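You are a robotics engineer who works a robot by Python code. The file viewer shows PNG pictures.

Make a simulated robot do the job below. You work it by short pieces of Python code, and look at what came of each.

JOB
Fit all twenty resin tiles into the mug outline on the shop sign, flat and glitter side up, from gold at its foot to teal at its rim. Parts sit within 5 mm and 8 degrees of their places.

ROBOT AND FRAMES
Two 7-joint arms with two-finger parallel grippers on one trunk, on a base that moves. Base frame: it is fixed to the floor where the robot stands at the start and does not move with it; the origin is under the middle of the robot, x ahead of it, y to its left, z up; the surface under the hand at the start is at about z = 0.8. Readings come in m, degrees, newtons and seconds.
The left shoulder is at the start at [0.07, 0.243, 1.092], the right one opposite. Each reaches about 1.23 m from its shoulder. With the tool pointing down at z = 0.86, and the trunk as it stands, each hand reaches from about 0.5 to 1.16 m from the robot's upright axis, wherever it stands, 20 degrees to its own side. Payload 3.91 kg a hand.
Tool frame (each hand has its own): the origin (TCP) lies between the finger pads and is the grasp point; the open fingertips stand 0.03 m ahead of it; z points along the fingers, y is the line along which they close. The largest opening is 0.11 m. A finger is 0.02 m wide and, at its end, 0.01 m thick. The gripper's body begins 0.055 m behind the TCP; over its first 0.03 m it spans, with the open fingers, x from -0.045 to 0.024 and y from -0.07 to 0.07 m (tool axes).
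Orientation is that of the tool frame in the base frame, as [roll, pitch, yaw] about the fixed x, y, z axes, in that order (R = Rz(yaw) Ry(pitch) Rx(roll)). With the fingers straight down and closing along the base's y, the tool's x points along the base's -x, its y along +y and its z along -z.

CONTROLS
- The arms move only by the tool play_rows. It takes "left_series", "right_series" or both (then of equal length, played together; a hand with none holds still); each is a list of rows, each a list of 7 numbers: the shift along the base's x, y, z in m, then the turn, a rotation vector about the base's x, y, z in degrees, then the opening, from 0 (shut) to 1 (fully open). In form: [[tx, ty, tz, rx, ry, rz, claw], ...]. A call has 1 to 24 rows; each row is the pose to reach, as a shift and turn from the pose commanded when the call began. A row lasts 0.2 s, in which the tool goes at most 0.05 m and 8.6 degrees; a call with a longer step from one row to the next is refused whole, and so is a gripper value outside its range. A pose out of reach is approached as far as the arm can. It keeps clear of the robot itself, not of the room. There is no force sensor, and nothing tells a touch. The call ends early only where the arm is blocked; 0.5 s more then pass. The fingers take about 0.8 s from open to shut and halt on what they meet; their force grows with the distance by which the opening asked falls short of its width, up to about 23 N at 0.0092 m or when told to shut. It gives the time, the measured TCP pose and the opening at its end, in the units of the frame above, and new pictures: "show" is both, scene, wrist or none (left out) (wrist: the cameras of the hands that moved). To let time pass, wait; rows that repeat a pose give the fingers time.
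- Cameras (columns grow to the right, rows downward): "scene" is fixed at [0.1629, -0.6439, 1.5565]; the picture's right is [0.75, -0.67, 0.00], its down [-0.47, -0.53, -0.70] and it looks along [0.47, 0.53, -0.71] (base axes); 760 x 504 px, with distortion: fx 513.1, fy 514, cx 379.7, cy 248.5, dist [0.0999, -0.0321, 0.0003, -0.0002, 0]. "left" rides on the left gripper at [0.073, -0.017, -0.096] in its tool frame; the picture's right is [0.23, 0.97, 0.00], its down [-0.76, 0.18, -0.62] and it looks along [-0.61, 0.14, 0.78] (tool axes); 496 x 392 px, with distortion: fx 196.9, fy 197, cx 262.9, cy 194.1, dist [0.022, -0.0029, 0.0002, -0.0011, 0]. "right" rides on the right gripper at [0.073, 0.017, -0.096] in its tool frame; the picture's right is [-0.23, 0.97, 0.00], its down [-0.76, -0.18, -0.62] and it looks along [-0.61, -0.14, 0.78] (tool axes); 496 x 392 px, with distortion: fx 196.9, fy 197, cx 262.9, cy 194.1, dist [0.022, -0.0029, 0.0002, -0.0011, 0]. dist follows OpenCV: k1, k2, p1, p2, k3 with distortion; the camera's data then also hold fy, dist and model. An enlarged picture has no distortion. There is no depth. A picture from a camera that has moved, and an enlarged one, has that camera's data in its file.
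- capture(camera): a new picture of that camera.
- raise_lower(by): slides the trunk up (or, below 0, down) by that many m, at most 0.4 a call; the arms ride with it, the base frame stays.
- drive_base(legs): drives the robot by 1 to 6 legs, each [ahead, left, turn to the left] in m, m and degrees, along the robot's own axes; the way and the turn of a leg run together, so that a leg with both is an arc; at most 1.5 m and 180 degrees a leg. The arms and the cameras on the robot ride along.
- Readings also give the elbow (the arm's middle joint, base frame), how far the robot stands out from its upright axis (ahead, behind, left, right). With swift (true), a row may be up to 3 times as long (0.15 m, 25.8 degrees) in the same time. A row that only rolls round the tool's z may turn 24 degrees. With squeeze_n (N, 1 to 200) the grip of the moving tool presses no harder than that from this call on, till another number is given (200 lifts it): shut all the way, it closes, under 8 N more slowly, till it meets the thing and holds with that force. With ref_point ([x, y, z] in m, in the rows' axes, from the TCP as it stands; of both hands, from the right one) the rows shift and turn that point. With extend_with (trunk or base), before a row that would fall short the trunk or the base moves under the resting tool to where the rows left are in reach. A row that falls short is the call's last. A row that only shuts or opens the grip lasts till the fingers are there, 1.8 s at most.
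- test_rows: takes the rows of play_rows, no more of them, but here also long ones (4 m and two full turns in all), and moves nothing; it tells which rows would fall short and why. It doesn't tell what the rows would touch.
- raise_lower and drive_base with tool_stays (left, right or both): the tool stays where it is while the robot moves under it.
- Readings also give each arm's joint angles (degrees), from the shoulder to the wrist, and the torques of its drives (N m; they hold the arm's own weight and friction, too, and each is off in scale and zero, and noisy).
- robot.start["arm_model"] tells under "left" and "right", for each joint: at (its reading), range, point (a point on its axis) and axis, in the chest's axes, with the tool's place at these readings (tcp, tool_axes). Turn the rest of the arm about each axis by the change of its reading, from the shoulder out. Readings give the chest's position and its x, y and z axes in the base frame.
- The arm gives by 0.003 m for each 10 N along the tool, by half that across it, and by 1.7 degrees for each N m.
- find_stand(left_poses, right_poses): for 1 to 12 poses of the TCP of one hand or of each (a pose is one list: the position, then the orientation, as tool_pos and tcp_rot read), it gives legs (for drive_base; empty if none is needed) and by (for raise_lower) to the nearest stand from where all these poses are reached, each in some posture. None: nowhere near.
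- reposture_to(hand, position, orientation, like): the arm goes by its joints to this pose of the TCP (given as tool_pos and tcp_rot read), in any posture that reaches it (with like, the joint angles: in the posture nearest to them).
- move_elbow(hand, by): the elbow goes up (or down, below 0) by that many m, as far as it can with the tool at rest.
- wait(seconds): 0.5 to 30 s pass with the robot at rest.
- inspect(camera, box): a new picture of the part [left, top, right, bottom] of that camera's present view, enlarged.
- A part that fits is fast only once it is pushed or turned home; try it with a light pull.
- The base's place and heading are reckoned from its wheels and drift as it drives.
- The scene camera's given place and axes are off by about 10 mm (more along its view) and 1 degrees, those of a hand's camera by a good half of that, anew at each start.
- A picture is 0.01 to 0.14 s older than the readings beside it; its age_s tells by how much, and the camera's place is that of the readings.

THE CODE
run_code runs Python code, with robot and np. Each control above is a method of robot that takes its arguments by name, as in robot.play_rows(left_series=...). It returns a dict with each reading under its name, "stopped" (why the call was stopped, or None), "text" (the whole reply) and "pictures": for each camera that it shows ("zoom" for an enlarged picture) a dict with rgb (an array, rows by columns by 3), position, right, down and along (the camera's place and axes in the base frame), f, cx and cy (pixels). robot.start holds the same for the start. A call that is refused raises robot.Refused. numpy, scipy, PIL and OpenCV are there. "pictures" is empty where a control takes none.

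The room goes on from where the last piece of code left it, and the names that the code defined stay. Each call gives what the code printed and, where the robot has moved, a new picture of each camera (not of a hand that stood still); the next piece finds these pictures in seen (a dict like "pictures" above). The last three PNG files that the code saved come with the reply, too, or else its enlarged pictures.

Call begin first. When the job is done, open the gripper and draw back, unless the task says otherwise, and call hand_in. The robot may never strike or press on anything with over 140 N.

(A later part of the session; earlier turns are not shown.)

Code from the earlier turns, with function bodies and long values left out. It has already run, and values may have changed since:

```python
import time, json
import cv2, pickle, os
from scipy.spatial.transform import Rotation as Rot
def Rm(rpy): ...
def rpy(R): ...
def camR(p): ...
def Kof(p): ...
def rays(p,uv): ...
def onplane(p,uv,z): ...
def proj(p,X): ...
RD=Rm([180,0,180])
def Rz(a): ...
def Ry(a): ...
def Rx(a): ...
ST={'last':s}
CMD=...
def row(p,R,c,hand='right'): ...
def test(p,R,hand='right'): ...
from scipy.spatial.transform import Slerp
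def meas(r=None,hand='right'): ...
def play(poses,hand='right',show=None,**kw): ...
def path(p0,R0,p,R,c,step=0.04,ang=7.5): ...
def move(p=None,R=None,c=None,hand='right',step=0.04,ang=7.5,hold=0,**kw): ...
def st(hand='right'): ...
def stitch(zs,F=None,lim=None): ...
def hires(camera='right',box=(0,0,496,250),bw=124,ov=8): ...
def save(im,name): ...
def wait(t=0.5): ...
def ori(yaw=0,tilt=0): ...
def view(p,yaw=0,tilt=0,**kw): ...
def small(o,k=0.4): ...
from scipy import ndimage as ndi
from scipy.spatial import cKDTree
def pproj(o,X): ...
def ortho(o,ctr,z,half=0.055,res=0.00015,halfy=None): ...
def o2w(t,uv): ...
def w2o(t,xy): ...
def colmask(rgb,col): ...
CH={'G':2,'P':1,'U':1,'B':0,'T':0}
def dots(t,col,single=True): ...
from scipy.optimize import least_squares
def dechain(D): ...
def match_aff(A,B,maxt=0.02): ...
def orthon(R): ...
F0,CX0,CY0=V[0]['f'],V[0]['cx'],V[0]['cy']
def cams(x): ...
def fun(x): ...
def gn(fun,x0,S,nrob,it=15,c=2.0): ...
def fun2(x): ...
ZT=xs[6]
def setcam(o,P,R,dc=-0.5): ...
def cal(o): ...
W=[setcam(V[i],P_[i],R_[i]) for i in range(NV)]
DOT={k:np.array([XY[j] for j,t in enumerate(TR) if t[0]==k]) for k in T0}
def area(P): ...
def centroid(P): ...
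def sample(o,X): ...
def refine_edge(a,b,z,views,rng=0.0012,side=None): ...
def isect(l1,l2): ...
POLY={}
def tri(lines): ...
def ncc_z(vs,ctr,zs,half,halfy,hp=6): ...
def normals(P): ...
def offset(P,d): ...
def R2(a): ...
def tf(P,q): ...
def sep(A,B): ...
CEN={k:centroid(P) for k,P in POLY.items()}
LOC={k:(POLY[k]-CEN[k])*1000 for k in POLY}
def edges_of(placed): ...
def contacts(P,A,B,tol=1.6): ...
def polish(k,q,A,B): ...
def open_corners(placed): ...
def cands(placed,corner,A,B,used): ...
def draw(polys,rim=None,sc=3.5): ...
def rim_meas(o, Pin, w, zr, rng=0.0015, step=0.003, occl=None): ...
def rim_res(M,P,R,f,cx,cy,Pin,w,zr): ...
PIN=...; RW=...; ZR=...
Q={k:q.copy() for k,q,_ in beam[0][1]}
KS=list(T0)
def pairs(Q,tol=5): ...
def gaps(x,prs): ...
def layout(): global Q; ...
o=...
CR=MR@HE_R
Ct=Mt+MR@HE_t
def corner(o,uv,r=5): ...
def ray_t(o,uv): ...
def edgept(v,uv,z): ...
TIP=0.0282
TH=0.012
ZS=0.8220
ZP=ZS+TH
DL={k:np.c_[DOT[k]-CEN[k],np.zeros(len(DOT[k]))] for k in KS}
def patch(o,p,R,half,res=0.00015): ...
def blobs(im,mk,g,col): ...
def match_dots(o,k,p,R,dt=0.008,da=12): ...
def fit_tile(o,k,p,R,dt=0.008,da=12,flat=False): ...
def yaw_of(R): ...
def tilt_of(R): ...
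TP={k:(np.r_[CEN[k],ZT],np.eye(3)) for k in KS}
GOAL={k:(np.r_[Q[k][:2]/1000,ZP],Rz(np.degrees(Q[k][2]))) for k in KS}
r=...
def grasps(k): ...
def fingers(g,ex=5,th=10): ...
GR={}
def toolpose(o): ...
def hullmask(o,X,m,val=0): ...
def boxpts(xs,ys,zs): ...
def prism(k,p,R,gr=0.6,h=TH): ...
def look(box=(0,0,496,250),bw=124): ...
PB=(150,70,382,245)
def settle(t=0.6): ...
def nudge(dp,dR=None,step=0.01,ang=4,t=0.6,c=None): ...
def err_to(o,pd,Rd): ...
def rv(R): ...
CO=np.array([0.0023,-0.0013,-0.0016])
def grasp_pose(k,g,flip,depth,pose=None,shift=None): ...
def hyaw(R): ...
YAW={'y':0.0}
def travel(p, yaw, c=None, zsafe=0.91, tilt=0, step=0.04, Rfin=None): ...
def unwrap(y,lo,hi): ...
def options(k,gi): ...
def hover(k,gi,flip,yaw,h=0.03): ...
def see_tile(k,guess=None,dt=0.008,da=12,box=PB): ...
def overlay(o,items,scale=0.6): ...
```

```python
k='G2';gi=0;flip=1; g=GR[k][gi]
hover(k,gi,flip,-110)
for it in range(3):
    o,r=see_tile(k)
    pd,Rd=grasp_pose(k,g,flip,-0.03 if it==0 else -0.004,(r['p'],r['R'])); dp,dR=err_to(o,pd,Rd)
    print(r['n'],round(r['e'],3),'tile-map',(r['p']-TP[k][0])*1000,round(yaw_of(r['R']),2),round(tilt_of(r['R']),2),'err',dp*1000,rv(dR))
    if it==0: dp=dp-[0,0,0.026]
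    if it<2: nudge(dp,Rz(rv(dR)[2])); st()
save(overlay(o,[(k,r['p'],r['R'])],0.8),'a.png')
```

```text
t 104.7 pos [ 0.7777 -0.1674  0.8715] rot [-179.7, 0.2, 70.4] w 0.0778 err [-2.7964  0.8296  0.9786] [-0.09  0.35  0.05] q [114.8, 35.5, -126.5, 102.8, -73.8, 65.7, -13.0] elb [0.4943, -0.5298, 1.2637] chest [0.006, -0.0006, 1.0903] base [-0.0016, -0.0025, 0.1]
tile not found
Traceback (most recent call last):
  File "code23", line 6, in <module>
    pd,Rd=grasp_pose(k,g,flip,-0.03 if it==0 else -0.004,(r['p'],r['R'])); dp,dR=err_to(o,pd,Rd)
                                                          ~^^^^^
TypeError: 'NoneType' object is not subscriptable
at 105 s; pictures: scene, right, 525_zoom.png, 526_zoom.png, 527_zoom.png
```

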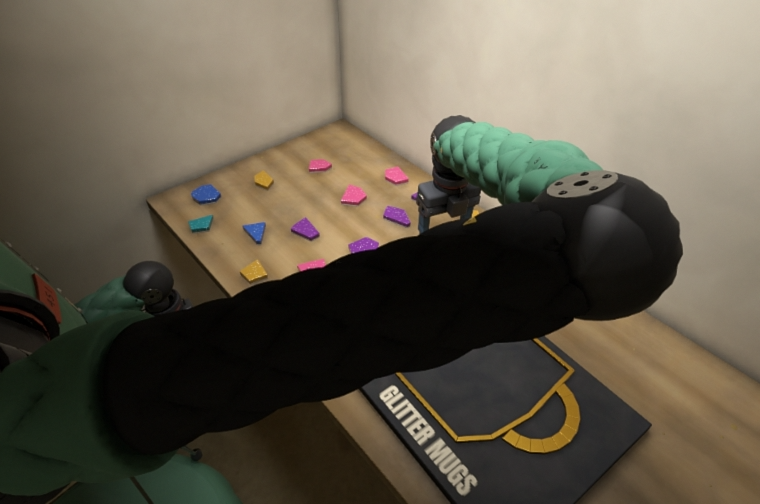

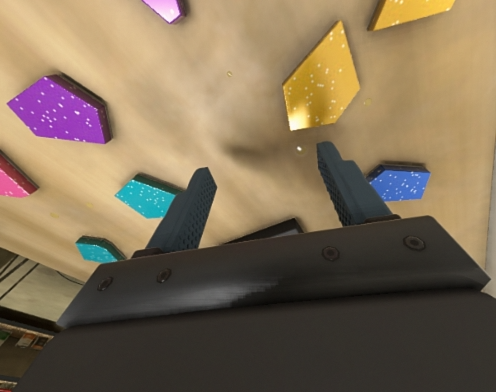

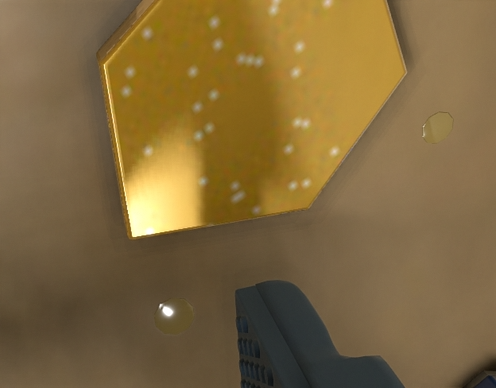

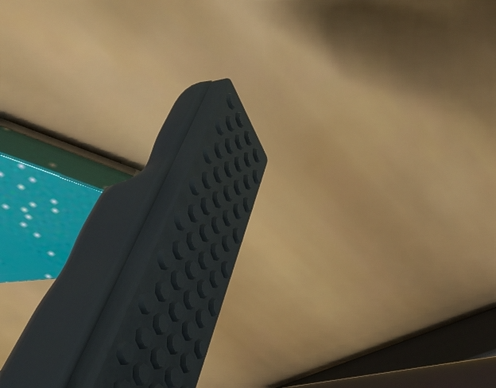

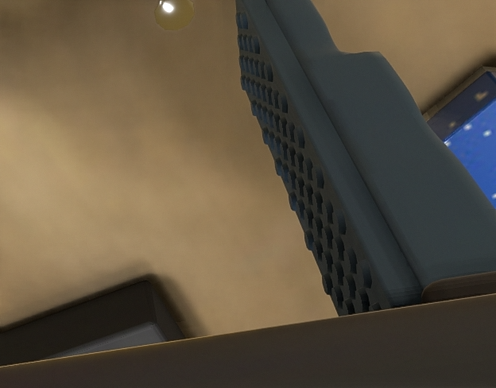

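```python
o=look(); 
save(overlay(o,[(m,*TP[m]) for m in KS if (TP[m][0]-o['position'])@o['along']>0.05],0.6),'a.png')
for m in ('U4','T2','B3','G3','U2','G2'):
    r=fit_tile(o,m,*TP[m]); print(m,r and (r['n'],(r['p']-TP[m][0])*1000,yaw_of(r['R'])))
print(toolpose(o)[0],ST['last']['right_tool_pos'])
```

```text
U4 (29, array([ 1.131 , -0.1985, -0.0304]), np.float64(-0.11894815665236683))
T2 (22, array([ 1.0274, -0.2151,  0.0489]), np.float64(-0.08962221500671384))
B3 (17, array([ 0.7292, -0.5697,  0.0839]), np.float64(-0.15334663359144893))
G3 None
U2 None
G2 None
[ 0.7789 -0.1668  0.8723] [0.7777, -0.1674, 0.8715]
at 105 s; pictures: a.png
```

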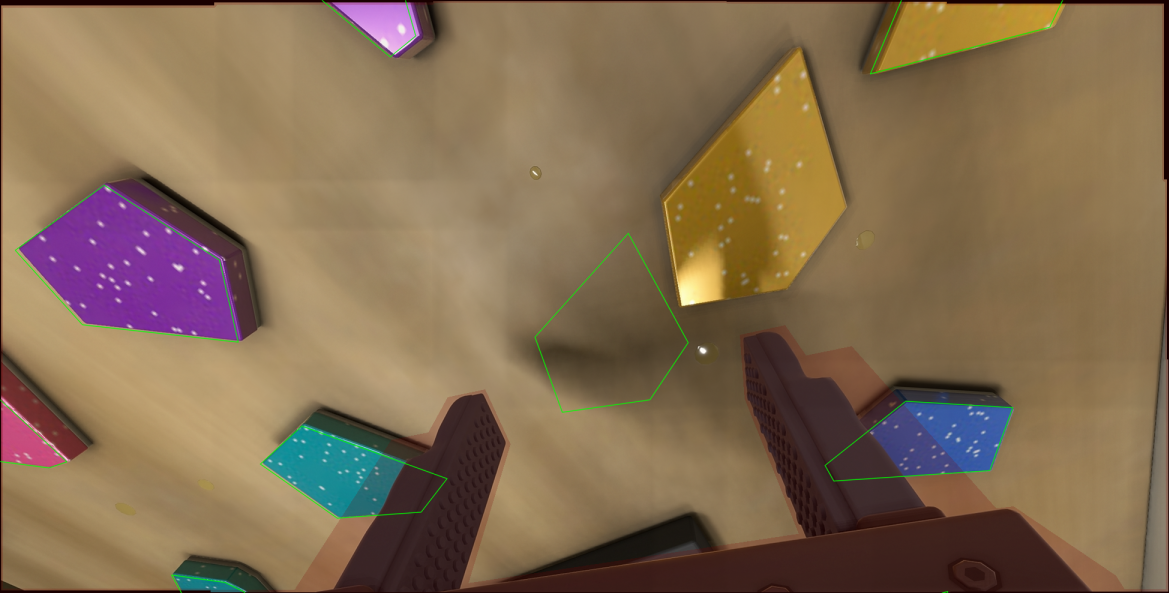

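```python
def find_wide(o,k,z=None):
    z=z or ZT; best=None
    c=onplane(o,[(o['rgb'].shape[1]/2,o['rgb'].shape[0]/2)],z)[0]
    t=ortho(o,c,z,half=0.22,res=0.001)
    m=colmask(t['rgb'],k[0])&t['mask']; m=ndi.binary_opening(ndi.binary_closing(m,iterations=2),iterations=3)
    lab,n=ndi.label(m)
    for i in range(1,n+1):
        if (lab==i).sum()<400: continue
        cc=o2w(t,np.argwhere(lab==i).mean(0)[::-1])
        r=fit_tile(o,k,np.r_[cc,z],np.eye(3),0.015,180)
        if r and r['n']>=10 and r['e']<0.3 and (best is None or r['n']>best['n']): best=r
    return best
r=find_wide(o,'G2'); print(r['n'],r['e'],r['p'],(r['p']-TP['G2'][0])*1000,yaw_of(r['R']),tilt_of(r['R']))
TP['G2']=(np.r_[r['p'][:2],ZT],Rz(yaw_of(r['R'])))
options('G2',0)
print({m:round(sep(tf(LOC['G2'],np.r_[TP['G2'][0][:2]*1000,np.radians(yaw_of(r['R']))]),POLY[m]*1000)) for m in ('G3','U2','U1','B3')})
save(small(o,0.1),'a.png')
```

```text
31 0.07826879676722849 [ 0.8371 -0.1512  0.814 ] [58.7263 12.3438  0.0805] 0.6122445507358777 0.05237267642215096
G2 0 flip 0 pick [ 0.837  -0.1546  0.8381] [71.] place [ 0.5325 -0.3441  0.8582] [-274.]
G2 0 flip 1 pick [ 0.837  -0.1546  0.8381] [-109.] place [ 0.5325 -0.3441  0.8582] [-94.]
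{'G3': 13, 'U2': 71, 'U1': 67, 'B3': 69}
at 105 s; pictures: a.png
```

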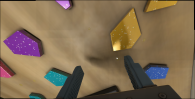

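```python
PLACED=[]
def poly_w(k,pose=None):
    p,R=pose or TP[k]; return LOC[k]@R[:2,:2].T+p[:2]*1000
HAND=np.r_[boxpts((-0.045,0.024),(-0.07,0.07),(-0.085,-0.055)),boxpts((-0.048,0.03),(-0.075,0.075),(-0.11,)),boxpts((0.06,0.105),(-0.005,0.043),(-0.13,-0.085)),
    [[0.055*np.cos(a),0.055*np.sin(a),-0.19] for a in np.radians(np.arange(0,360,20))]]
def wallclear(p,R):
    X=p+HAND@R.T; return round((0.95-X[:,0].max())*1000),round((0.381-X[:,1].max())*1000)
def fingerclear(k,g,ex=13):
    p,R=TP[k]; fs=[F@R[:2,:2].T+p[:2]*1000 for F in fingers(g,ex)]
    return min((round(sep(F,poly_w(m)),1),m) for F in fs for m in KS if m!=k)
def options(k,gi):
    g=GR[k][gi]
    for flip in (0,1):
        a=grasp_pose(k,g,flip,0.004); b=grasp_pose(k,g,flip,0.004,GOAL[k])
        print(k,gi,'flip',flip,'pick',a[0].round(3),np.round(unwrap(hyaw(a[1]),-290,95)),'place',np.round(unwrap(hyaw(b[1]),-300,60)),'wall',wallclear(*a),'fing',fingerclear(k,g))
options('G2',0)
def align(k,gi,flip,h,tol=0.0005,n=3,verbose=True):
    g=GR[k][gi]
    for it in range(n+1):
        o,r=see_tile(k)
        if r is None: raise RuntimeError('tile lost')
        Rf=Rz(yaw_of(r['R']))
        pd,Rd=grasp_pose(k,g,flip,-h,(r['p'],Rf)); dp,dR=err_to(o,pd,Rd); a=rv(dR)
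        if verbose: print(' align n',r['n'],round(r['e'],2),'tile-map',((r['p']-TP[k][0])*1000).round(1),'tilt',round(tilt_of(r['R']),2),'err',(dp*1000).round(2),a.round(2))
        if (np.abs(dp).max()<tol and abs(a[2])<0.7) or it==n: break
        nudge(dp,Rz(a[2]),step=0.008)
    return o,r,dp
assert fingerclear(k,g)[0]>1
hover(k,gi,flip,-110)
o,r,dp=align(k,gi,flip,0.004,n=3); st()
save(overlay(o,[(k,r['p'],r['R'])],0.8),'a.png')
```

```text
G2 0 flip 0 pick [ 0.837 -0.155  0.838] [-289.   71.] place [-274.] wall (26, 466) fing (np.float64(18.8), 'G3')
G2 0 flip 1 pick [ 0.837 -0.155  0.838] [-109.] place [-94.] wall (32, 435) fing (np.float64(18.8), 'G3')
t 107.0 pos [ 0.8371 -0.155   0.8716] rot [-179.9, 0.0, 71.0] w 0.0778 err [-2.1594  0.8878  1.0786] [0.03 0.09 0.04] q [111.9, 31.7, -124.9, 93.6, -71.6, 67.0, -18.5] elb [0.5193, -0.5012, 1.2555] chest [0.0069, -0.0006, 1.0908] base [-0.0016, -0.0025, 0.1]
 align n 31 0.07 tile-map [-2.   1.4  0.2] tilt 0.13 err [ -0.86   1.07 -26.15] [-0.16 -0.14  0.19]
 align n 31 0.08 tile-map [-1.3 -0.3  0.4] tilt 0.04 err [ 0.18 -0.71 -0.1 ] [-0.16 -0.14  0.19]
 align n 31 0.08 tile-map [ 0.1  1.6 -0.7] tilt 0.04 err [-0.04 -0.54 -0.35] [-0.16 -0.25 -0.32]
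 align n 31 0.09 tile-map [-2.2 -0.3  0.3] tilt 0.04 err [-0.    0.51  0.36] [-0.03 -0.08  0.05]
t 111.1 pos [ 0.8362 -0.1532  0.8454] rot [-179.9, 0.0, 71.0] w 0.0778 err [-2.334   2.873   1.4773] [ 0.03  0.09 -0.02] q [110.2, 31.5, -125.2, 93.5, -73.1, 65.5, -18.0] elb [0.5223, -0.4984, 1.2353] chest [0.0069, -0.0006, 1.0908] base [-0.0016, -0.0025, 0.1]
at 111 s; pictures: scene, right, a.png
```

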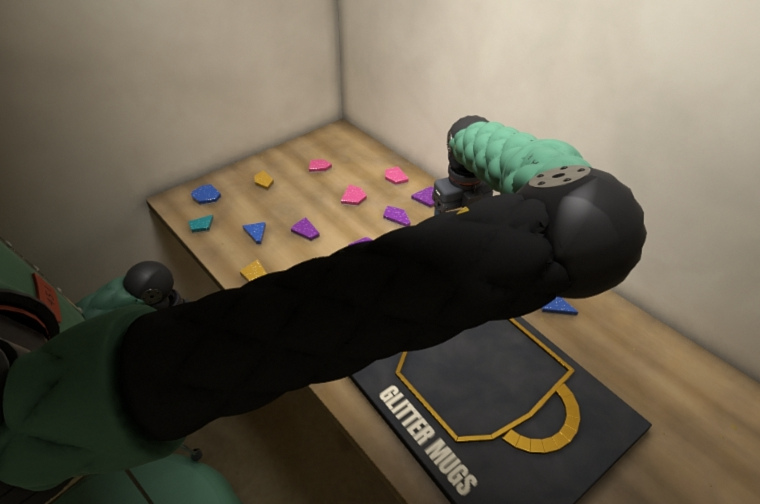

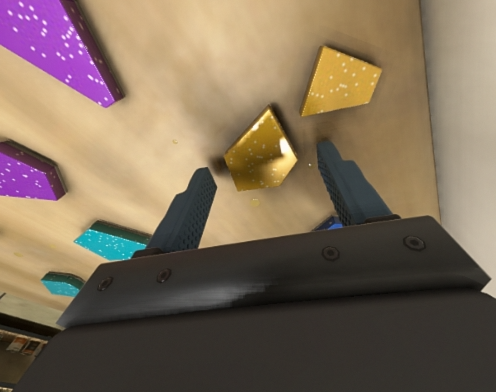

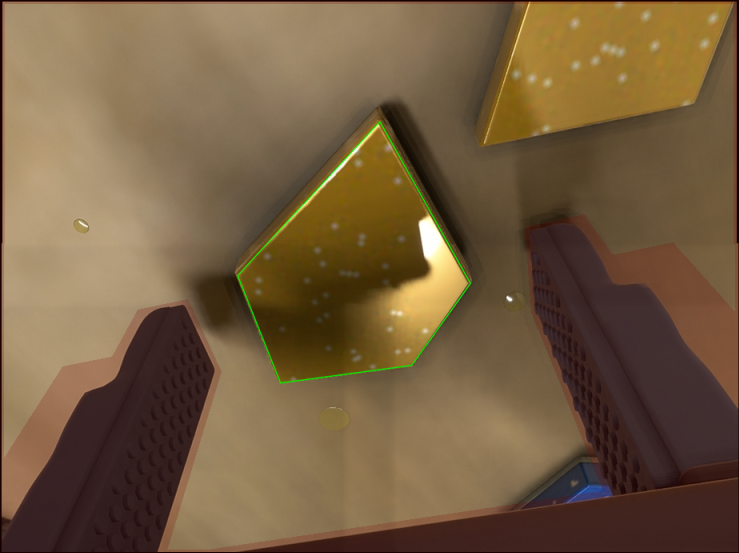

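```python
def inhand(o,r):
    p,R=toolpose(o); return R.T@(r['p']-p),R.T@r['R']
def show_inhand(o,r,tag=''):
    a,B=inhand(o,r); n=B[:,2]
    print(tag,'n',r['n'],'e %.2f'%r['e'],'in tool',(a*1000).round(2),'depth %.2f'%((TIP-a[2])*1000),'yaw %.2f'%yaw_of(B),'tilt xy',np.degrees(n[:2]).round(2),'w',ST['last']['right_width'])
def expect(o,ih):
    p,R=toolpose(o); return p+R@ih[0],R@ih[1]
def see_held(k,ih,box=PB,dt=0.006,da=10):
    o=look(box); r=fit_tile(o,k,*expect(o,ih),dt,da); ST['o']=o
    return o,r
o,r,dp=align(k,gi,flip,-0.0045,n=2)
show_inhand(o,r,'open'); IH=inhand(o,r)
move(c=(g['w']+6)/110); 
move(c=0.0,squeeze_n=14); settle(0.6); st()
o,r=see_held(k,IH); show_inhand(o,r,'shut'); IH=inhand(o,r)
nudge(np.array([0,0,0.02]),step=0.005); st()
o,r=see_held(k,IH); show_inhand(o,r,'lifted'); print(r['p'])
save(overlay(o,[(k,r['p'],r['R'])],0.8),'a.png')
```

```text
align n 31 0.08 tile-map [-2.2 -0.3  0.3] tilt 0.05 err [ 0.    0.52 -8.13] [-0.03 -0.08  0.05]
 align n 31 0.06 tile-map [-0.6  0.6 -0.3] tilt 0.04 err [-0.24 -0.56 -0.35] [-0.1  -0.06  0.05]
 align n 31 0.08 tile-map [-1.3  0.2 -0.2] tilt 0.14 err [0.06 0.56 0.13] [-0.1   0.    0.06]
open n 31 e 0.08 in tool [ 3.81 -1.08 23.57] depth 4.63 yaw 70.28 tilt xy [ 0.01 -0.14] w 0.0778
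t 115.7 pos [ 0.8355 -0.1552  0.8365] rot [179.8, 0.1, 71.1] w 0.0519 err [-2.799   0.9131  1.0574] [-0.16 -0.16 -0.03] q [109.6, 31.3, -125.4, 93.5, -73.7, 65.0, -17.7] elb [0.5252, -0.5006, 1.2316] chest [0.0069, -0.0006, 1.0908] base [-0.0016, -0.0025, 0.1]
shut n 30 e 0.08 in tool [ 3.89 -0.94 23.17] depth 5.03 yaw 70.27 tilt xy [ 0.11 -0.28] w 0.0519
t 117.6 pos [ 0.8375 -0.1541  0.8569] rot [179.8, 0.1, 71.1] w 0.0519 err [-0.799   2.0131  1.4574] [-0.16 -0.16 -0.03] q [110.7, 31.7, -124.7, 93.6, -73.0, 66.4, -17.9] elb [0.5244, -0.4987, 1.2427] chest [0.0069, -0.0007, 1.0908] base [-0.0016, -0.0025, 0.1]
lifted n 30 e 0.08 in tool [ 3.9  -0.94 23.17] depth 5.03 yaw 70.27 tilt xy [ 0.11 -0.26] w 0.0519
[ 0.8359 -0.1502  0.8343]
at 118 s; pictures: scene, right, a.png
```

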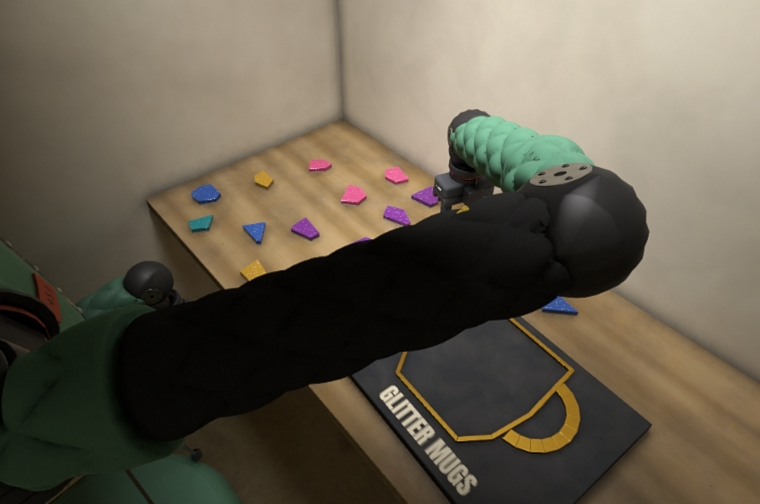

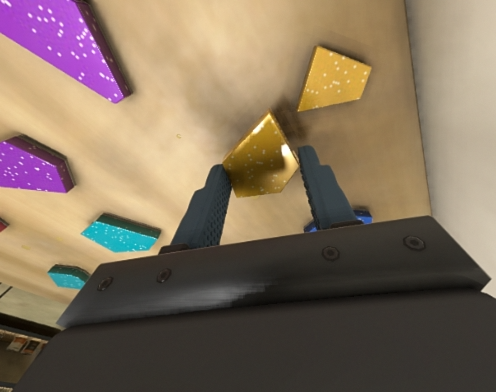

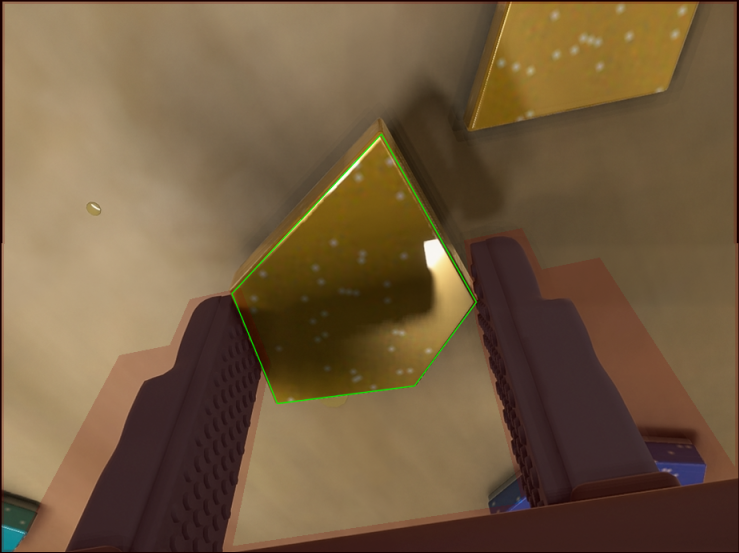

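```python
def locate(o,held=None,skip=(),verbose=False):
    o=dict(o); P0=o['position'].copy(); R0=camR(o); base=o['mask'].copy(); o['f32']=o['rgb'].astype(np.float32)
    if held is not None:
        m=base.astype(np.uint8); hullmask(o,prism(held[0],*expect(o,held[1])),m); base=m>0
    for it,rng in enumerate((0.003,0.001)):
        o['mask']=base; DM=[]
        for k in PLACED:
            if k in skip: continue
            p,R=TP[k]
            if (p-o['position'])@o['along']<0.04: continue
            d=p-o['position']
            if -d[2]/np.linalg.norm(d)<0.6: continue
            mm=match_dots(o,k,p,R,0.004 if it==0 else 0.002,2 if it==0 else 1)
            if mm is not None: DM.append((k,p+mm[0]@R.T,mm[1]))
        m=base.astype(np.uint8)
        for k in PLACED: hullmask(o,prism(k,*TP[k],gr=1.5 if it==0 else 0.5,h=TH),m)
        o['mask']=m>0
        M=rim_meas(o,PIN,RW,ZR,rng=rng,step=0.002)
        def f(x):
            P=P0+x[:3]; R=Rot.from_rotvec(x[3:]).as_matrix()@R0
            r=[rim_res(M,P,R,o['f'],o['cx'],o['cy'],PIN,RW,ZR)/0.00012]
            for k,X,uv in DM:
                c=(X-P)@R; r.append(((c[:,:2]/c[:,2:]*o['f']+[o['cx'],o['cy']]-uv)/0.8).ravel())
            r=np.concatenate(r); f.r=r
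            return np.r_[np.sign(r)*np.sqrt(np.log1p(r*r)),x[:3]/0.001,x[3:]/0.0015]
        x=np.zeros(6) if it==0 else x
        if it==0:
            def f0(x):
                f(x); r=f.r/6; return np.r_[np.sign(r)*np.sqrt(np.log1p(r*r)),x[:3]/0.002,x[3:]/0.001]
            x=least_squares(f0,x,x_scale=1e-3).x
        so=least_squares(f,x,x_scale=1e-3); x=so.x; f(x)
        o=setcam(o,P0+x[:3],Rot.from_rotvec(x[3:]).as_matrix()@R0)
    o['mask']=base; o['M']=M
    o['info']='rim %d segs %s res %.2f | tiles %d res %.2fpx | corr %s'%(len(M),''.join(map(str,sorted(set(M[:,0].astype(int))))),np.median(np.abs(f.r[:len(M)]))*0.12 if len(M) else -1,len(DM),np.median(np.abs(f.r[len(M):]))*0.8 if DM else -1,(x[:3]*1000).round(1))
    o['good']=(len(M)>25 and len(set(M[:,0]))>=2 and np.median(np.abs(f.r[:len(M)]))<1.5) or (len(DM)>=2 and np.median(np.abs(f.r[len(M):]))<1.0)
    if verbose: print('  ',o['info'])
    return o
def look_place(k,verbose=True):
    global IH
    o=look(); r=fit_tile(o,k,*expect(o,IH),0.005,8)
    if r is None: ST['o']=o; raise RuntimeError('held tile not found')
    IH=inhand(o,r); o=locate(o,(k,IH),verbose=verbose); ST['o']=o
    if not o['good']: raise RuntimeError('sign not located')
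    p,R=expect(o,IH); return o,p,R
def clearance(k,p,R):
    P=poly_w(k,(p,R)); n=normals(PIN)[0]
    out={'rim':-((P@n.T)-(n*PIN*1000).sum(1)).max()}
    for m in PLACED:
        d=sep(P,poly_w(m))
        if d<4: out[m]=d
    return {a:round(float(b),2) for a,b in out.items() if b<4}
def tool_for(k,h):
    p,R=GOAL[k]; Rt=R@IH[1].T; return p+[0,0,h]-Rt@IH[0],Rt
def servo(k,h,tol=0.00025,atol=0.3,n=4,gain=1.0,step=0.006):
    for it in range(n+1):
        o,p,R=look_place(k,verbose=it==0)
        e=GOAL[k][0]+[0,0,h]-p; dR=GOAL[k][1]@R.T; a=rv(dR)
        print('   h %.2f'%((p[2]-ZP)*1000),'err',(e*1000).round(2),a.round(2),clearance(k,p,R))
        if (np.abs(e[:2]).max()<tol and abs(e[2])<0.0006 and np.abs(a[2])<atol and np.abs(a[:2]).max()<0.6) or it==n: break
        pt,Rt=toolpose(o); dp=e+(np.eye(3)-dR)@(p-pt)
        nudge(dp*gain,dR,step=step)
    return o,p,R
def carry(k,yaw,h=0.03):
    pd,Rd=tool_for(k,h); y=yaw+((hyaw(Rd)-yaw+180)%360-180); assert abs(y-yaw)<25,(y,yaw)
    travel(pd+CO,y,Rfin=Rd,step=0.03); st()
def ov_place(o,k,p,R,scale=0.55):
    o=dict(o); im=o['rgb'].copy()
    for m in o['M']: cv2.circle(im,(int(round(m[2])),int(round(m[3]))),3,(255,0,0),-1)
    o['rgb']=im
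    return overlay(o,[(k,p,R)]+[(m,*TP[m]) for m in PLACED if (TP[m][0]-o['position'])@o['along']>0.04],scale)
carry(k,-94)
o,p,R=servo(k,0.016,n=3)
save(ov_place(o,k,p,R),'a.png')
```

```text
t 122.6 pos [ 0.5327 -0.3449  0.8855] rot [-179.7, 0.1, 85.8] w 0.0519 err [-2.1405  1.1546 -0.0575] [-0.21  0.03 -0.26] q [118.6, 72.3, -123.2, 134.7, -88.1, 80.2, -26.1] elb [0.2491, -0.7474, 1.1653] chest [0.0039, -0.0039, 1.0904] base [-0.0016, -0.0025, 0.1]
   rim 148 segs 01237 res 0.03 | tiles 0 res -1.00px | corr [-0.2  0.1 -0.5]
   h 29.60 err [ -0.5    0.23 -13.6 ] [0.04 0.12 0.09] {'rim': 1.71}
   h 15.60 err [-0.65 -0.38  0.4 ] [-0.1  -0.03 -0.17] {'rim': 1.19}
   h 16.85 err [ 0.01 -0.77 -0.85] [-0.08 -0.04 -0.18] {'rim': 0.52}
   h 15.44 err [0.36 0.38 0.56] [-0.19 -0.07  0.31] {'rim': 0.77}
at 126 s; pictures: scene, right, a.png
```

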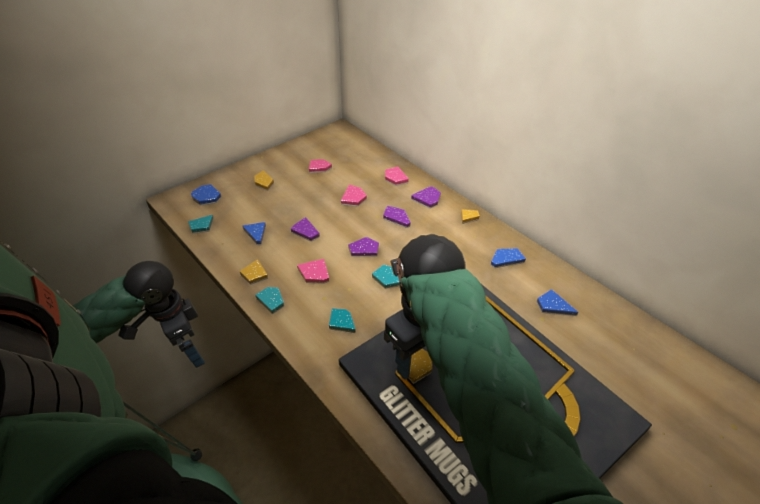

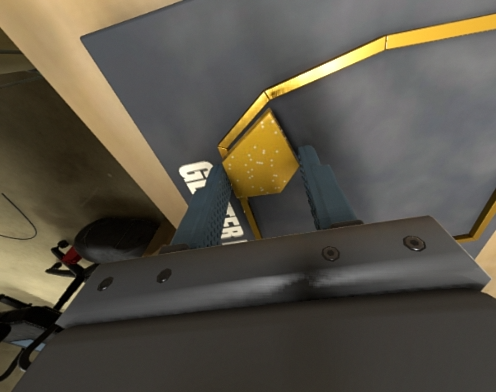

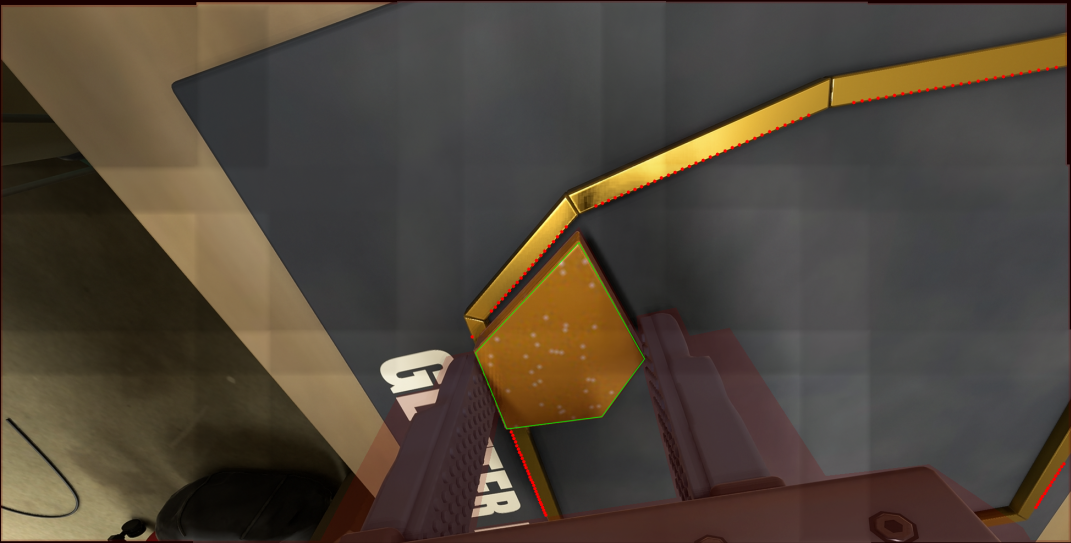

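```python
def probe(tag):
    o,p,R=look_place(k,verbose=False); r=ST['last']
    print('%-14s'%tag,'cmd',((CMD['right'][0]-c0)*1000).round(2),'tile',((p-GOAL[k][0])*1000).round(2),rv(R@GOAL[k][1].T).round(2),'q',r['right_joint angles'],r['chest position'][2])
c0=CMD['right'][0].copy()
probe('now')
wait(1.0); probe('wait')
move(); settle(); probe('zero row')
move(); settle(); probe('zero row')
move(hold=5); settle(); probe('zero x6')
for i in range(3): nudge(np.array([0.0003,0,0])); probe('+x .3')
for i in range(3): nudge(np.array([-0.0003,0,0])); probe('-x .3')
for i in range(3): nudge(np.array([0,0.0003,0])); probe('+y .3')
for i in range(3): nudge(np.array([0,0,-0.001])); probe('-z 1')
save(small(ST['o'],0.1),'a.png')
```

```text
now            cmd [0. 0. 0.] tile [-0.36 -0.37 15.44] [ 0.2   0.06 -0.31] q [117.0, 72.3, -123.5, 134.6, -89.4, 79.2, -25.8] 1.0904
wait           cmd [0. 0. 0.] tile [-0.24 -0.57 15.77] [ 0.18  0.07 -0.31] q [117.1, 72.3, -123.4, 134.6, -89.4, 79.2, -25.8] 1.0904
zero row       cmd [0. 0. 0.] tile [-0.25 -0.57 15.75] [ 0.17  0.09 -0.32] q [117.1, 72.3, -123.4, 134.6, -89.4, 79.2, -25.8] 1.0904
zero row       cmd [0. 0. 0.] tile [-0.25 -0.57 15.75] [ 0.18  0.07 -0.31] q [117.1, 72.3, -123.4, 134.6, -89.4, 79.2, -25.8] 1.0904
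zero x6        cmd [0. 0. 0.] tile [-0.24 -0.56 15.77] [ 0.18  0.07 -0.32] q [117.1, 72.3, -123.4, 134.6, -89.4, 79.2, -25.8] 1.0904
+x .3          cmd [0.3 0.  0. ] tile [-0.25 -0.57 15.75] [ 0.18  0.09 -0.32] q [117.1, 72.3, -123.4, 134.6, -89.4, 79.2, -25.8] 1.0904
+x .3          cmd [0.6 0.  0. ] tile [ 0.57 -0.01 16.04] [ 0.17  0.09 -0.33] q [117.0, 72.2, -123.4, 134.5, -89.3, 79.2, -25.8] 1.0904
+x .3          cmd [0.9 0.  0. ] tile [ 0.58 -0.01 16.05] [ 0.16  0.09 -0.33] q [117.0, 72.2, -123.4, 134.5, -89.3, 79.2, -25.8] 1.0904
-x .3          cmd [0.6 0.  0. ] tile [ 0.58 -0.   16.04] [ 0.15  0.1  -0.33] q [117.0, 72.2, -123.4, 134.5, -89.3, 79.2, -25.8] 1.0904
-x .3          cmd [0.3 0.  0. ] tile [ 0.57 -0.01 16.03] [ 0.16  0.09 -0.33] q [117.0, 72.2, -123.4, 134.5, -89.3, 79.2, -25.8] 1.0904
-x .3          cmd [0. 0. 0.] tile [ 0.58 -0.   16.03] [ 0.16  0.09 -0.33] q [117.0, 72.2, -123.4, 134.5, -89.3, 79.2, -25.8] 1.0904
+y .3          cmd [0.  0.3 0. ] tile [ 0.58 -0.01 16.04] [ 0.16  0.1  -0.33] q [117.0, 72.2, -123.4, 134.5, -89.3, 79.2, -25.8] 1.0904
+y .3          cmd [0.  0.6 0. ] tile [ 0.01  0.43 16.32] [ 0.12  0.14 -0.34] q [117.1, 72.2, -123.4, 134.6, -89.3, 79.2, -25.7] 1.0904
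+y .3          cmd [0.  0.9 0. ] tile [ 0.    0.45 16.34] [ 0.13  0.13 -0.35] q [117.1, 72.2, -123.4, 134.6, -89.3, 79.2, -25.7] 1.0904
-z 1           cmd [ 0.   0.9 -1. ] tile [ 0.16  0.14 15.29] [ 0.18  0.08 -0.32] q [116.9, 72.2, -123.4, 134.6, -89.4, 79.2, -25.7] 1.0904
-z 1           cmd [ 0.   0.9 -2. ] tile [-0.45  0.58 14.53] [ 0.14  0.1  -0.32] q [116.9, 72.2, -123.4, 134.7, -89.5, 79.1, -25.6] 1.0904
-z 1           cmd [ 0.   0.9 -3. ] tile [-0.21  0.27 13.46] [ 0.09  0.14 -0.33] q [116.8, 72.2, -123.4, 134.6, -89.6, 79.1, -25.6] 1.0904
at 143 s; pictures: scene, a.png
```

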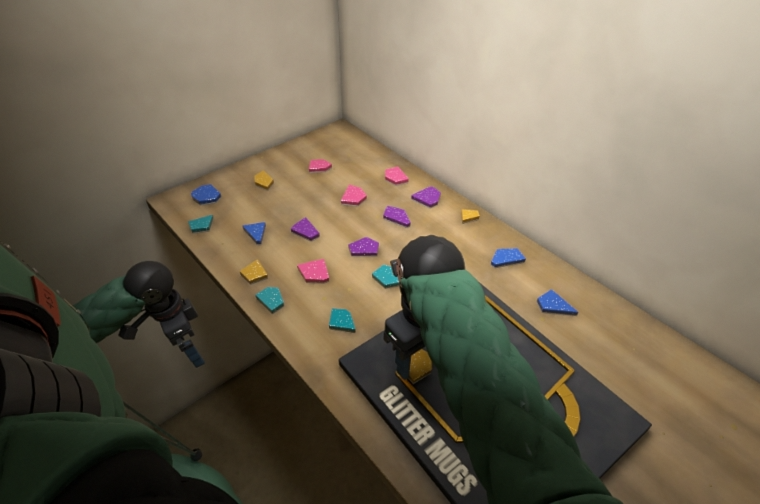

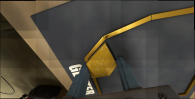

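```python
def cycle(dp,dR=None,up=0.004,t=1.0,rows=2):
    p0,R0,c=CMD['right']; p1=p0+dp; R1=R0 if dR is None else dR@R0
    top=np.r_[p1[:2],max(p0[2],p1[2]+up)]
    ps=[(top,R1,c)]*3
    n=max(rows,int(np.ceil((top[2]-p1[2])/0.003)))
    ps+=[(top+(p1-top)*i/n,R1,c) for i in range(1,n+1)]
    play(ps); settle(t)
for i in range(3): cycle(np.zeros(3)); probe('cycle')
for i in range(3): cycle(np.array([0.0003,0,0])); probe('cycle +x.3')
for i in range(2): cycle(np.array([0,-0.0003,0])); probe('cycle -y.3')
wait(1.0); probe('wait')
save(small(ST['o'],0.1),'a.png')
```

```text
cycle          cmd [ 0.   0.9 -3. ] tile [ 0.23  0.98 13.67] [ 0.15  0.16 -0.34] q [116.6, 72.1, -123.2, 134.6, -89.6, 79.1, -25.6] 1.0904
cycle          cmd [ 0.   0.9 -3. ] tile [ 0.22  0.71 12.96] [ 0.12  0.14 -0.34] q [116.4, 72.2, -123.1, 134.6, -89.7, 79.1, -25.6] 1.0904
cycle          cmd [ 0.   0.9 -3. ] tile [ 0.14  0.23 13.39] [ 0.1   0.12 -0.33] q [116.3, 72.3, -122.9, 134.6, -89.7, 79.2, -25.7] 1.0904
cycle +x.3     cmd [ 0.3  0.9 -3. ] tile [ 0.89  0.19 13.21] [ 0.2   0.08 -0.35] q [116.1, 72.2, -122.7, 134.5, -89.7, 79.2, -25.7] 1.0904
cycle +x.3     cmd [ 0.6  0.9 -3. ] tile [ 1.28  0.89 12.97] [ 0.15  0.11 -0.36] q [115.9, 72.2, -122.5, 134.5, -89.7, 79.2, -25.6] 1.0904
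cycle +x.3     cmd [ 0.9  0.9 -3. ] tile [ 0.84  0.87 13.24] [ 0.17  0.12 -0.35] q [115.7, 72.2, -122.3, 134.5, -89.7, 79.3, -25.6] 1.0904
cycle -y.3     cmd [ 0.9  0.6 -3. ] tile [ 1.18  0.06 13.18] [ 0.12  0.12 -0.36] q [115.6, 72.3, -122.1, 134.5, -89.8, 79.4, -25.7] 1.0904
cycle -y.3     cmd [ 0.9  0.3 -3. ] tile [ 0.86 -0.03 12.96] [ 0.1   0.13 -0.35] q [115.4, 72.4, -122.0, 134.5, -89.8, 79.5, -25.7] 1.0904
wait           cmd [ 0.9  0.3 -3. ] tile [ 0.86 -0.01 12.97] [ 0.11  0.13 -0.36] q [115.4, 72.4, -122.0, 134.5, -89.8, 79.5, -25.7] 1.0904
at 163 s; pictures: scene, a.png
```

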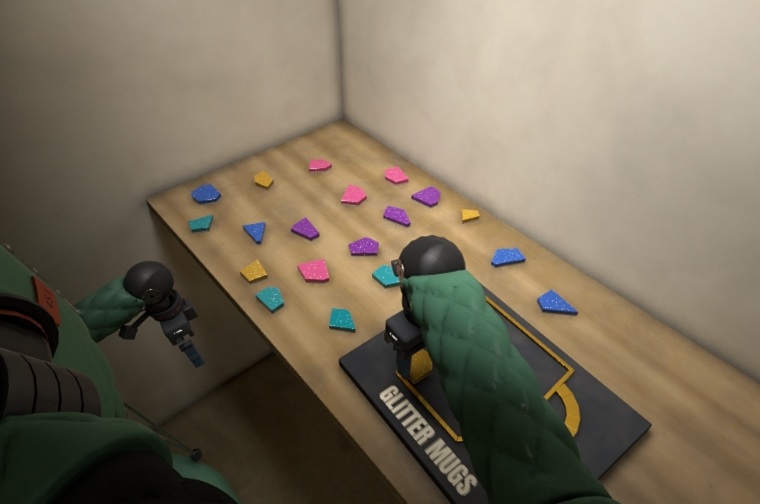

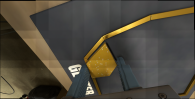

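```python
BI=[]
def cmd_tile():
    p,R,_=CMD['right']; return p+R@IH[0],R@IH[1]
def sample_place(k,h,verbose=False):
    ih0=IH; o,p,R=look_place(k,verbose=verbose); pc,Rc=cmd_tile()
    BI.append(np.r_[p-pc,Rot.from_matrix(R@Rc.T).as_rotvec()])
    e=p-GOAL[k][0]; a=rv(R@GOAL[k][1].T)
    worst=np.linalg.norm(poly_w(k,(p,R))-poly_w(k,GOAL[k]),axis=1).max()
    slip=np.linalg.norm(IH[0]-ih0[0])*1000; sl2=np.linalg.norm(rv(IH[1]@ih0[1].T))
    cl=clearance(k,p,R)
    print('   h %.2f'%(e[2]*1000),'off',(e[:2]*1000).round(2),'rot',a.round(2),'worst %.2f'%worst,cl,('SLIP %.2f %.2f'%(slip,sl2)) if slip>0.25 or sl2>0.6 else '')
    return dict(o=o,p=p,R=R,h=e[2],worst=worst,a=a,cl=min(list(cl.values())+[4]),slip=slip>0.4 or sl2>1.2)
def aim(k,h):
    B=np.array(BI[-5:]); w=0.75**np.arange(len(B))[::-1]; b=(B*w[:,None]).sum(0)/w.sum()
    Rc=Rot.from_rotvec(-b[3:]).as_matrix()@GOAL[k][1]; pc=GOAL[k][0]+[0,0,h]-b[:3]
    Rt=Rc@IH[1].T; return pc-Rt@IH[0],Rt
def goto_h(k,h,dither=0.0012):
    p1,R1=aim(k,h); p0,R0,c=CMD['right']
    top=np.r_[p1[:2],max(p0[2],p1[2]+dither)]
    ps=path(p0,R0,top,R1,c,0.004,3); ps+=[ps[-1]]
    n=max(1,int(np.ceil((top[2]-p1[2])/0.002)))
    ps+=[(top+(p1-top)*i/n,R1,c) for i in range(1,n+1)]
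    play(ps); settle(1.0)
def servo(k,h,tol,n=6,hlo=None,hhi=None,nmin=1):
    hlo=h-0.001 if hlo is None else hlo; hhi=h+0.001 if hhi is None else hhi
    for it in range(n):
        goto_h(k,h); m=sample_place(k,h)
        if m['slip']: raise RuntimeError('tile slipped in the grip')
        if it+1>=nmin and m['worst']<tol+0.04*it and hlo<m['h']<hhi and np.abs(m['a'][:2]).max()<0.8: return m
    raise RuntimeError('not converged')
BI=[]; m=sample_place(k,0.013,True)
m=servo(k,0.009,0.5)
m=servo(k,0.0008,0.33,hlo=0.0,hhi=0.0016)
save(ov_place(m['o'],k,m['p'],m['R']),'a.png')
```

```text
rim 122 segs 01237 res 0.04 | tiles 0 res -1.00px | corr [-0.9 -0.2  0.1]
   h 12.98 off [ 0.87 -0.01] rot [ 0.11  0.13 -0.36] worst 1.08 {'rim': 1.65} 
   h 9.58 off [-0.1  0.7] rot [-0.18 -0.08  0.13] worst 0.76 {'rim': 0.57} 
   h 8.96 off [-0.07 -0.27] rot [-0.13 -0.16  0.13] worst 0.34 {'rim': 1.13} 
   h 1.17 off [ 0.34 -0.32] rot [-0.02  0.02  0.13] worst 0.55 {'rim': 1.55} 
   h 1.27 off [0.28 0.11] rot [-0.1  -0.16  0.19] worst 0.39 {'rim': 1.24} 
   h 1.30 off [0.5  0.08] rot [ 0.21  0.1  -0.23] worst 0.64 {'rim': 1.42} 
   h 1.28 off [0.5  0.09] rot [ 0.21  0.09 -0.22] worst 0.62 {'rim': 1.42} 
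   h 1.26 off [0.44 0.18] rot [ 0.    0.06 -0.06] worst 0.50 {'rim': 1.36} 
   h 1.25 off [0.44 0.17] rot [ 0.01  0.05 -0.06] worst 0.49 {'rim': 1.37}
at 178 s; pictures: scene, right, a.png
```

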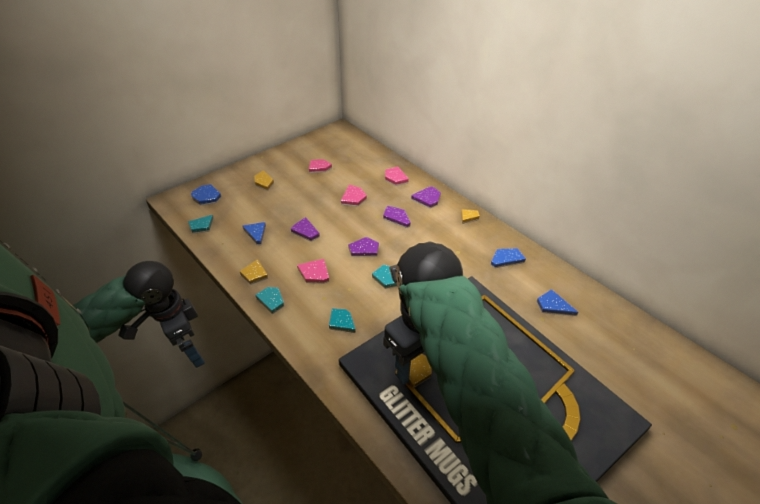

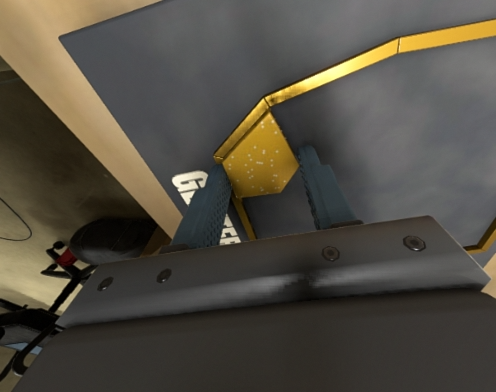

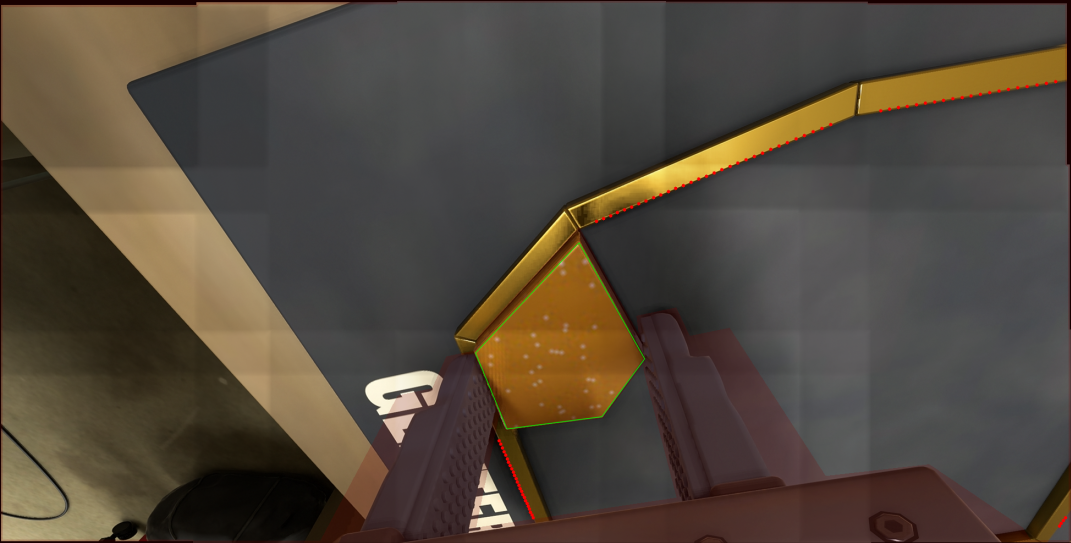

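```python
def servo(k,h,tol,n=7,hlo=None,hhi=None,nmin=1,dither=0.003):
    hlo=h-0.001 if hlo is None else hlo; hhi=h+0.001 if hhi is None else hhi
    for it in range(n):
        goto_h(k,h,dither); m=sample_place(k,h)
        if m['slip']: raise RuntimeError('tile slipped in the grip')
        if it+1>=nmin and m['worst']<tol+0.04*it and hlo<m['h']<hhi and np.abs(m['a'][:2]).max()<0.8: return m
    raise RuntimeError('not converged')
def report(k):
    p,R=TP[k]; print(k,'lies off',((p-GOAL[k][0])*1000).round(2),'turn %.2f'%yaw_of(R@GOAL[k][1].T),'tilt %.2f'%tilt_of(R))
def release(k,m,extra=0.007):
    w=ST['last']['right_width']
    move(c=(w+extra)/0.11); settle(0.6)
    nudge(np.array([0,0,0.03]),step=0.005,t=0.8)
    o=look(); o=locate(o,(k,inhand_world(o,m['p']*[1,1,0]+[0,0,ZP],m['R'])),verbose=True)
    o['mask']=look_mask(o)
    r=fit_tile(o,k,m['p']*[1,1,0]+[0,0,ZP],Rz(yaw_of(m['R'])),0.005,8); ST['o']=o
    if r is None: raise RuntimeError('placed tile not found')
    print('  6dof n',r['n'],'z %.2f'%((r['p'][2]-ZP)*1000),'tilt %.2f'%tilt_of(r['R']))
    if abs(r['p'][2]-ZP)>0.0008 or tilt_of(r['R'])>1.5:
        TP[k]=(r['p'],r['R']); report(k); raise RuntimeError('not flat')
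    r=fit_tile(o,k,r['p']*[1,1,0]+[0,0,ZP],Rz(yaw_of(r['R'])),0.002,2,flat=True)
    TP[k]=(r['p'],r['R']); PLACED.append(k); report(k); print('  clear',clearance_of(k))
    return o
def clearance_of(k):
    PLACED.remove(k); c=clearance(k,*TP[k]); PLACED.append(k); return c
def inhand_world(o,p,R): return inhand(o,dict(p=p,R=R))
_look=look
def look(box=(0,0,496,250),bw=124):
    o=_look(box,bw); o['mask0']=o['mask'].copy(); return o
def look_mask(o): return o['mask0']
m=servo(k,0.0006,0.33,hlo=0.0,hhi=0.0016)
o=release(k,m)
save(ov_place(o,k,*TP[k],0.4),'a.png')
```

```text
h 1.22 off [0.37 0.08] rot [ 0.1  -0.01 -0.  ] worst 0.38 {'rim': 1.41} 
   h 1.22 off [0.36 0.04] rot [ 0.14 -0.01 -0.01] worst 0.37 {'rim': 1.44} 
   rim 151 segs 0137 res 0.02 | tiles 0 res -1.00px | corr [ 0.  -0.5  0.6]
  6dof n 32 z 1.11 tilt 0.05
G2 lies off [ 0.32 -0.06  1.11] turn 0.22 tilt 0.05
Traceback (most recent call last):
  File "code32", line 33, in <module>
    o=release(k,m)
  File "code32", line 21, in release
    TP[k]=(r['p'],r['R']); report(k); raise RuntimeError('not flat')
                                      ^^^^^^^^^^^^^^^^^^^^^^^^^^^^^^
RuntimeError: not flat
at 187 s; pictures: scene, right, 1310_zoom.png, 1311_zoom.png, 1312_zoom.png
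```

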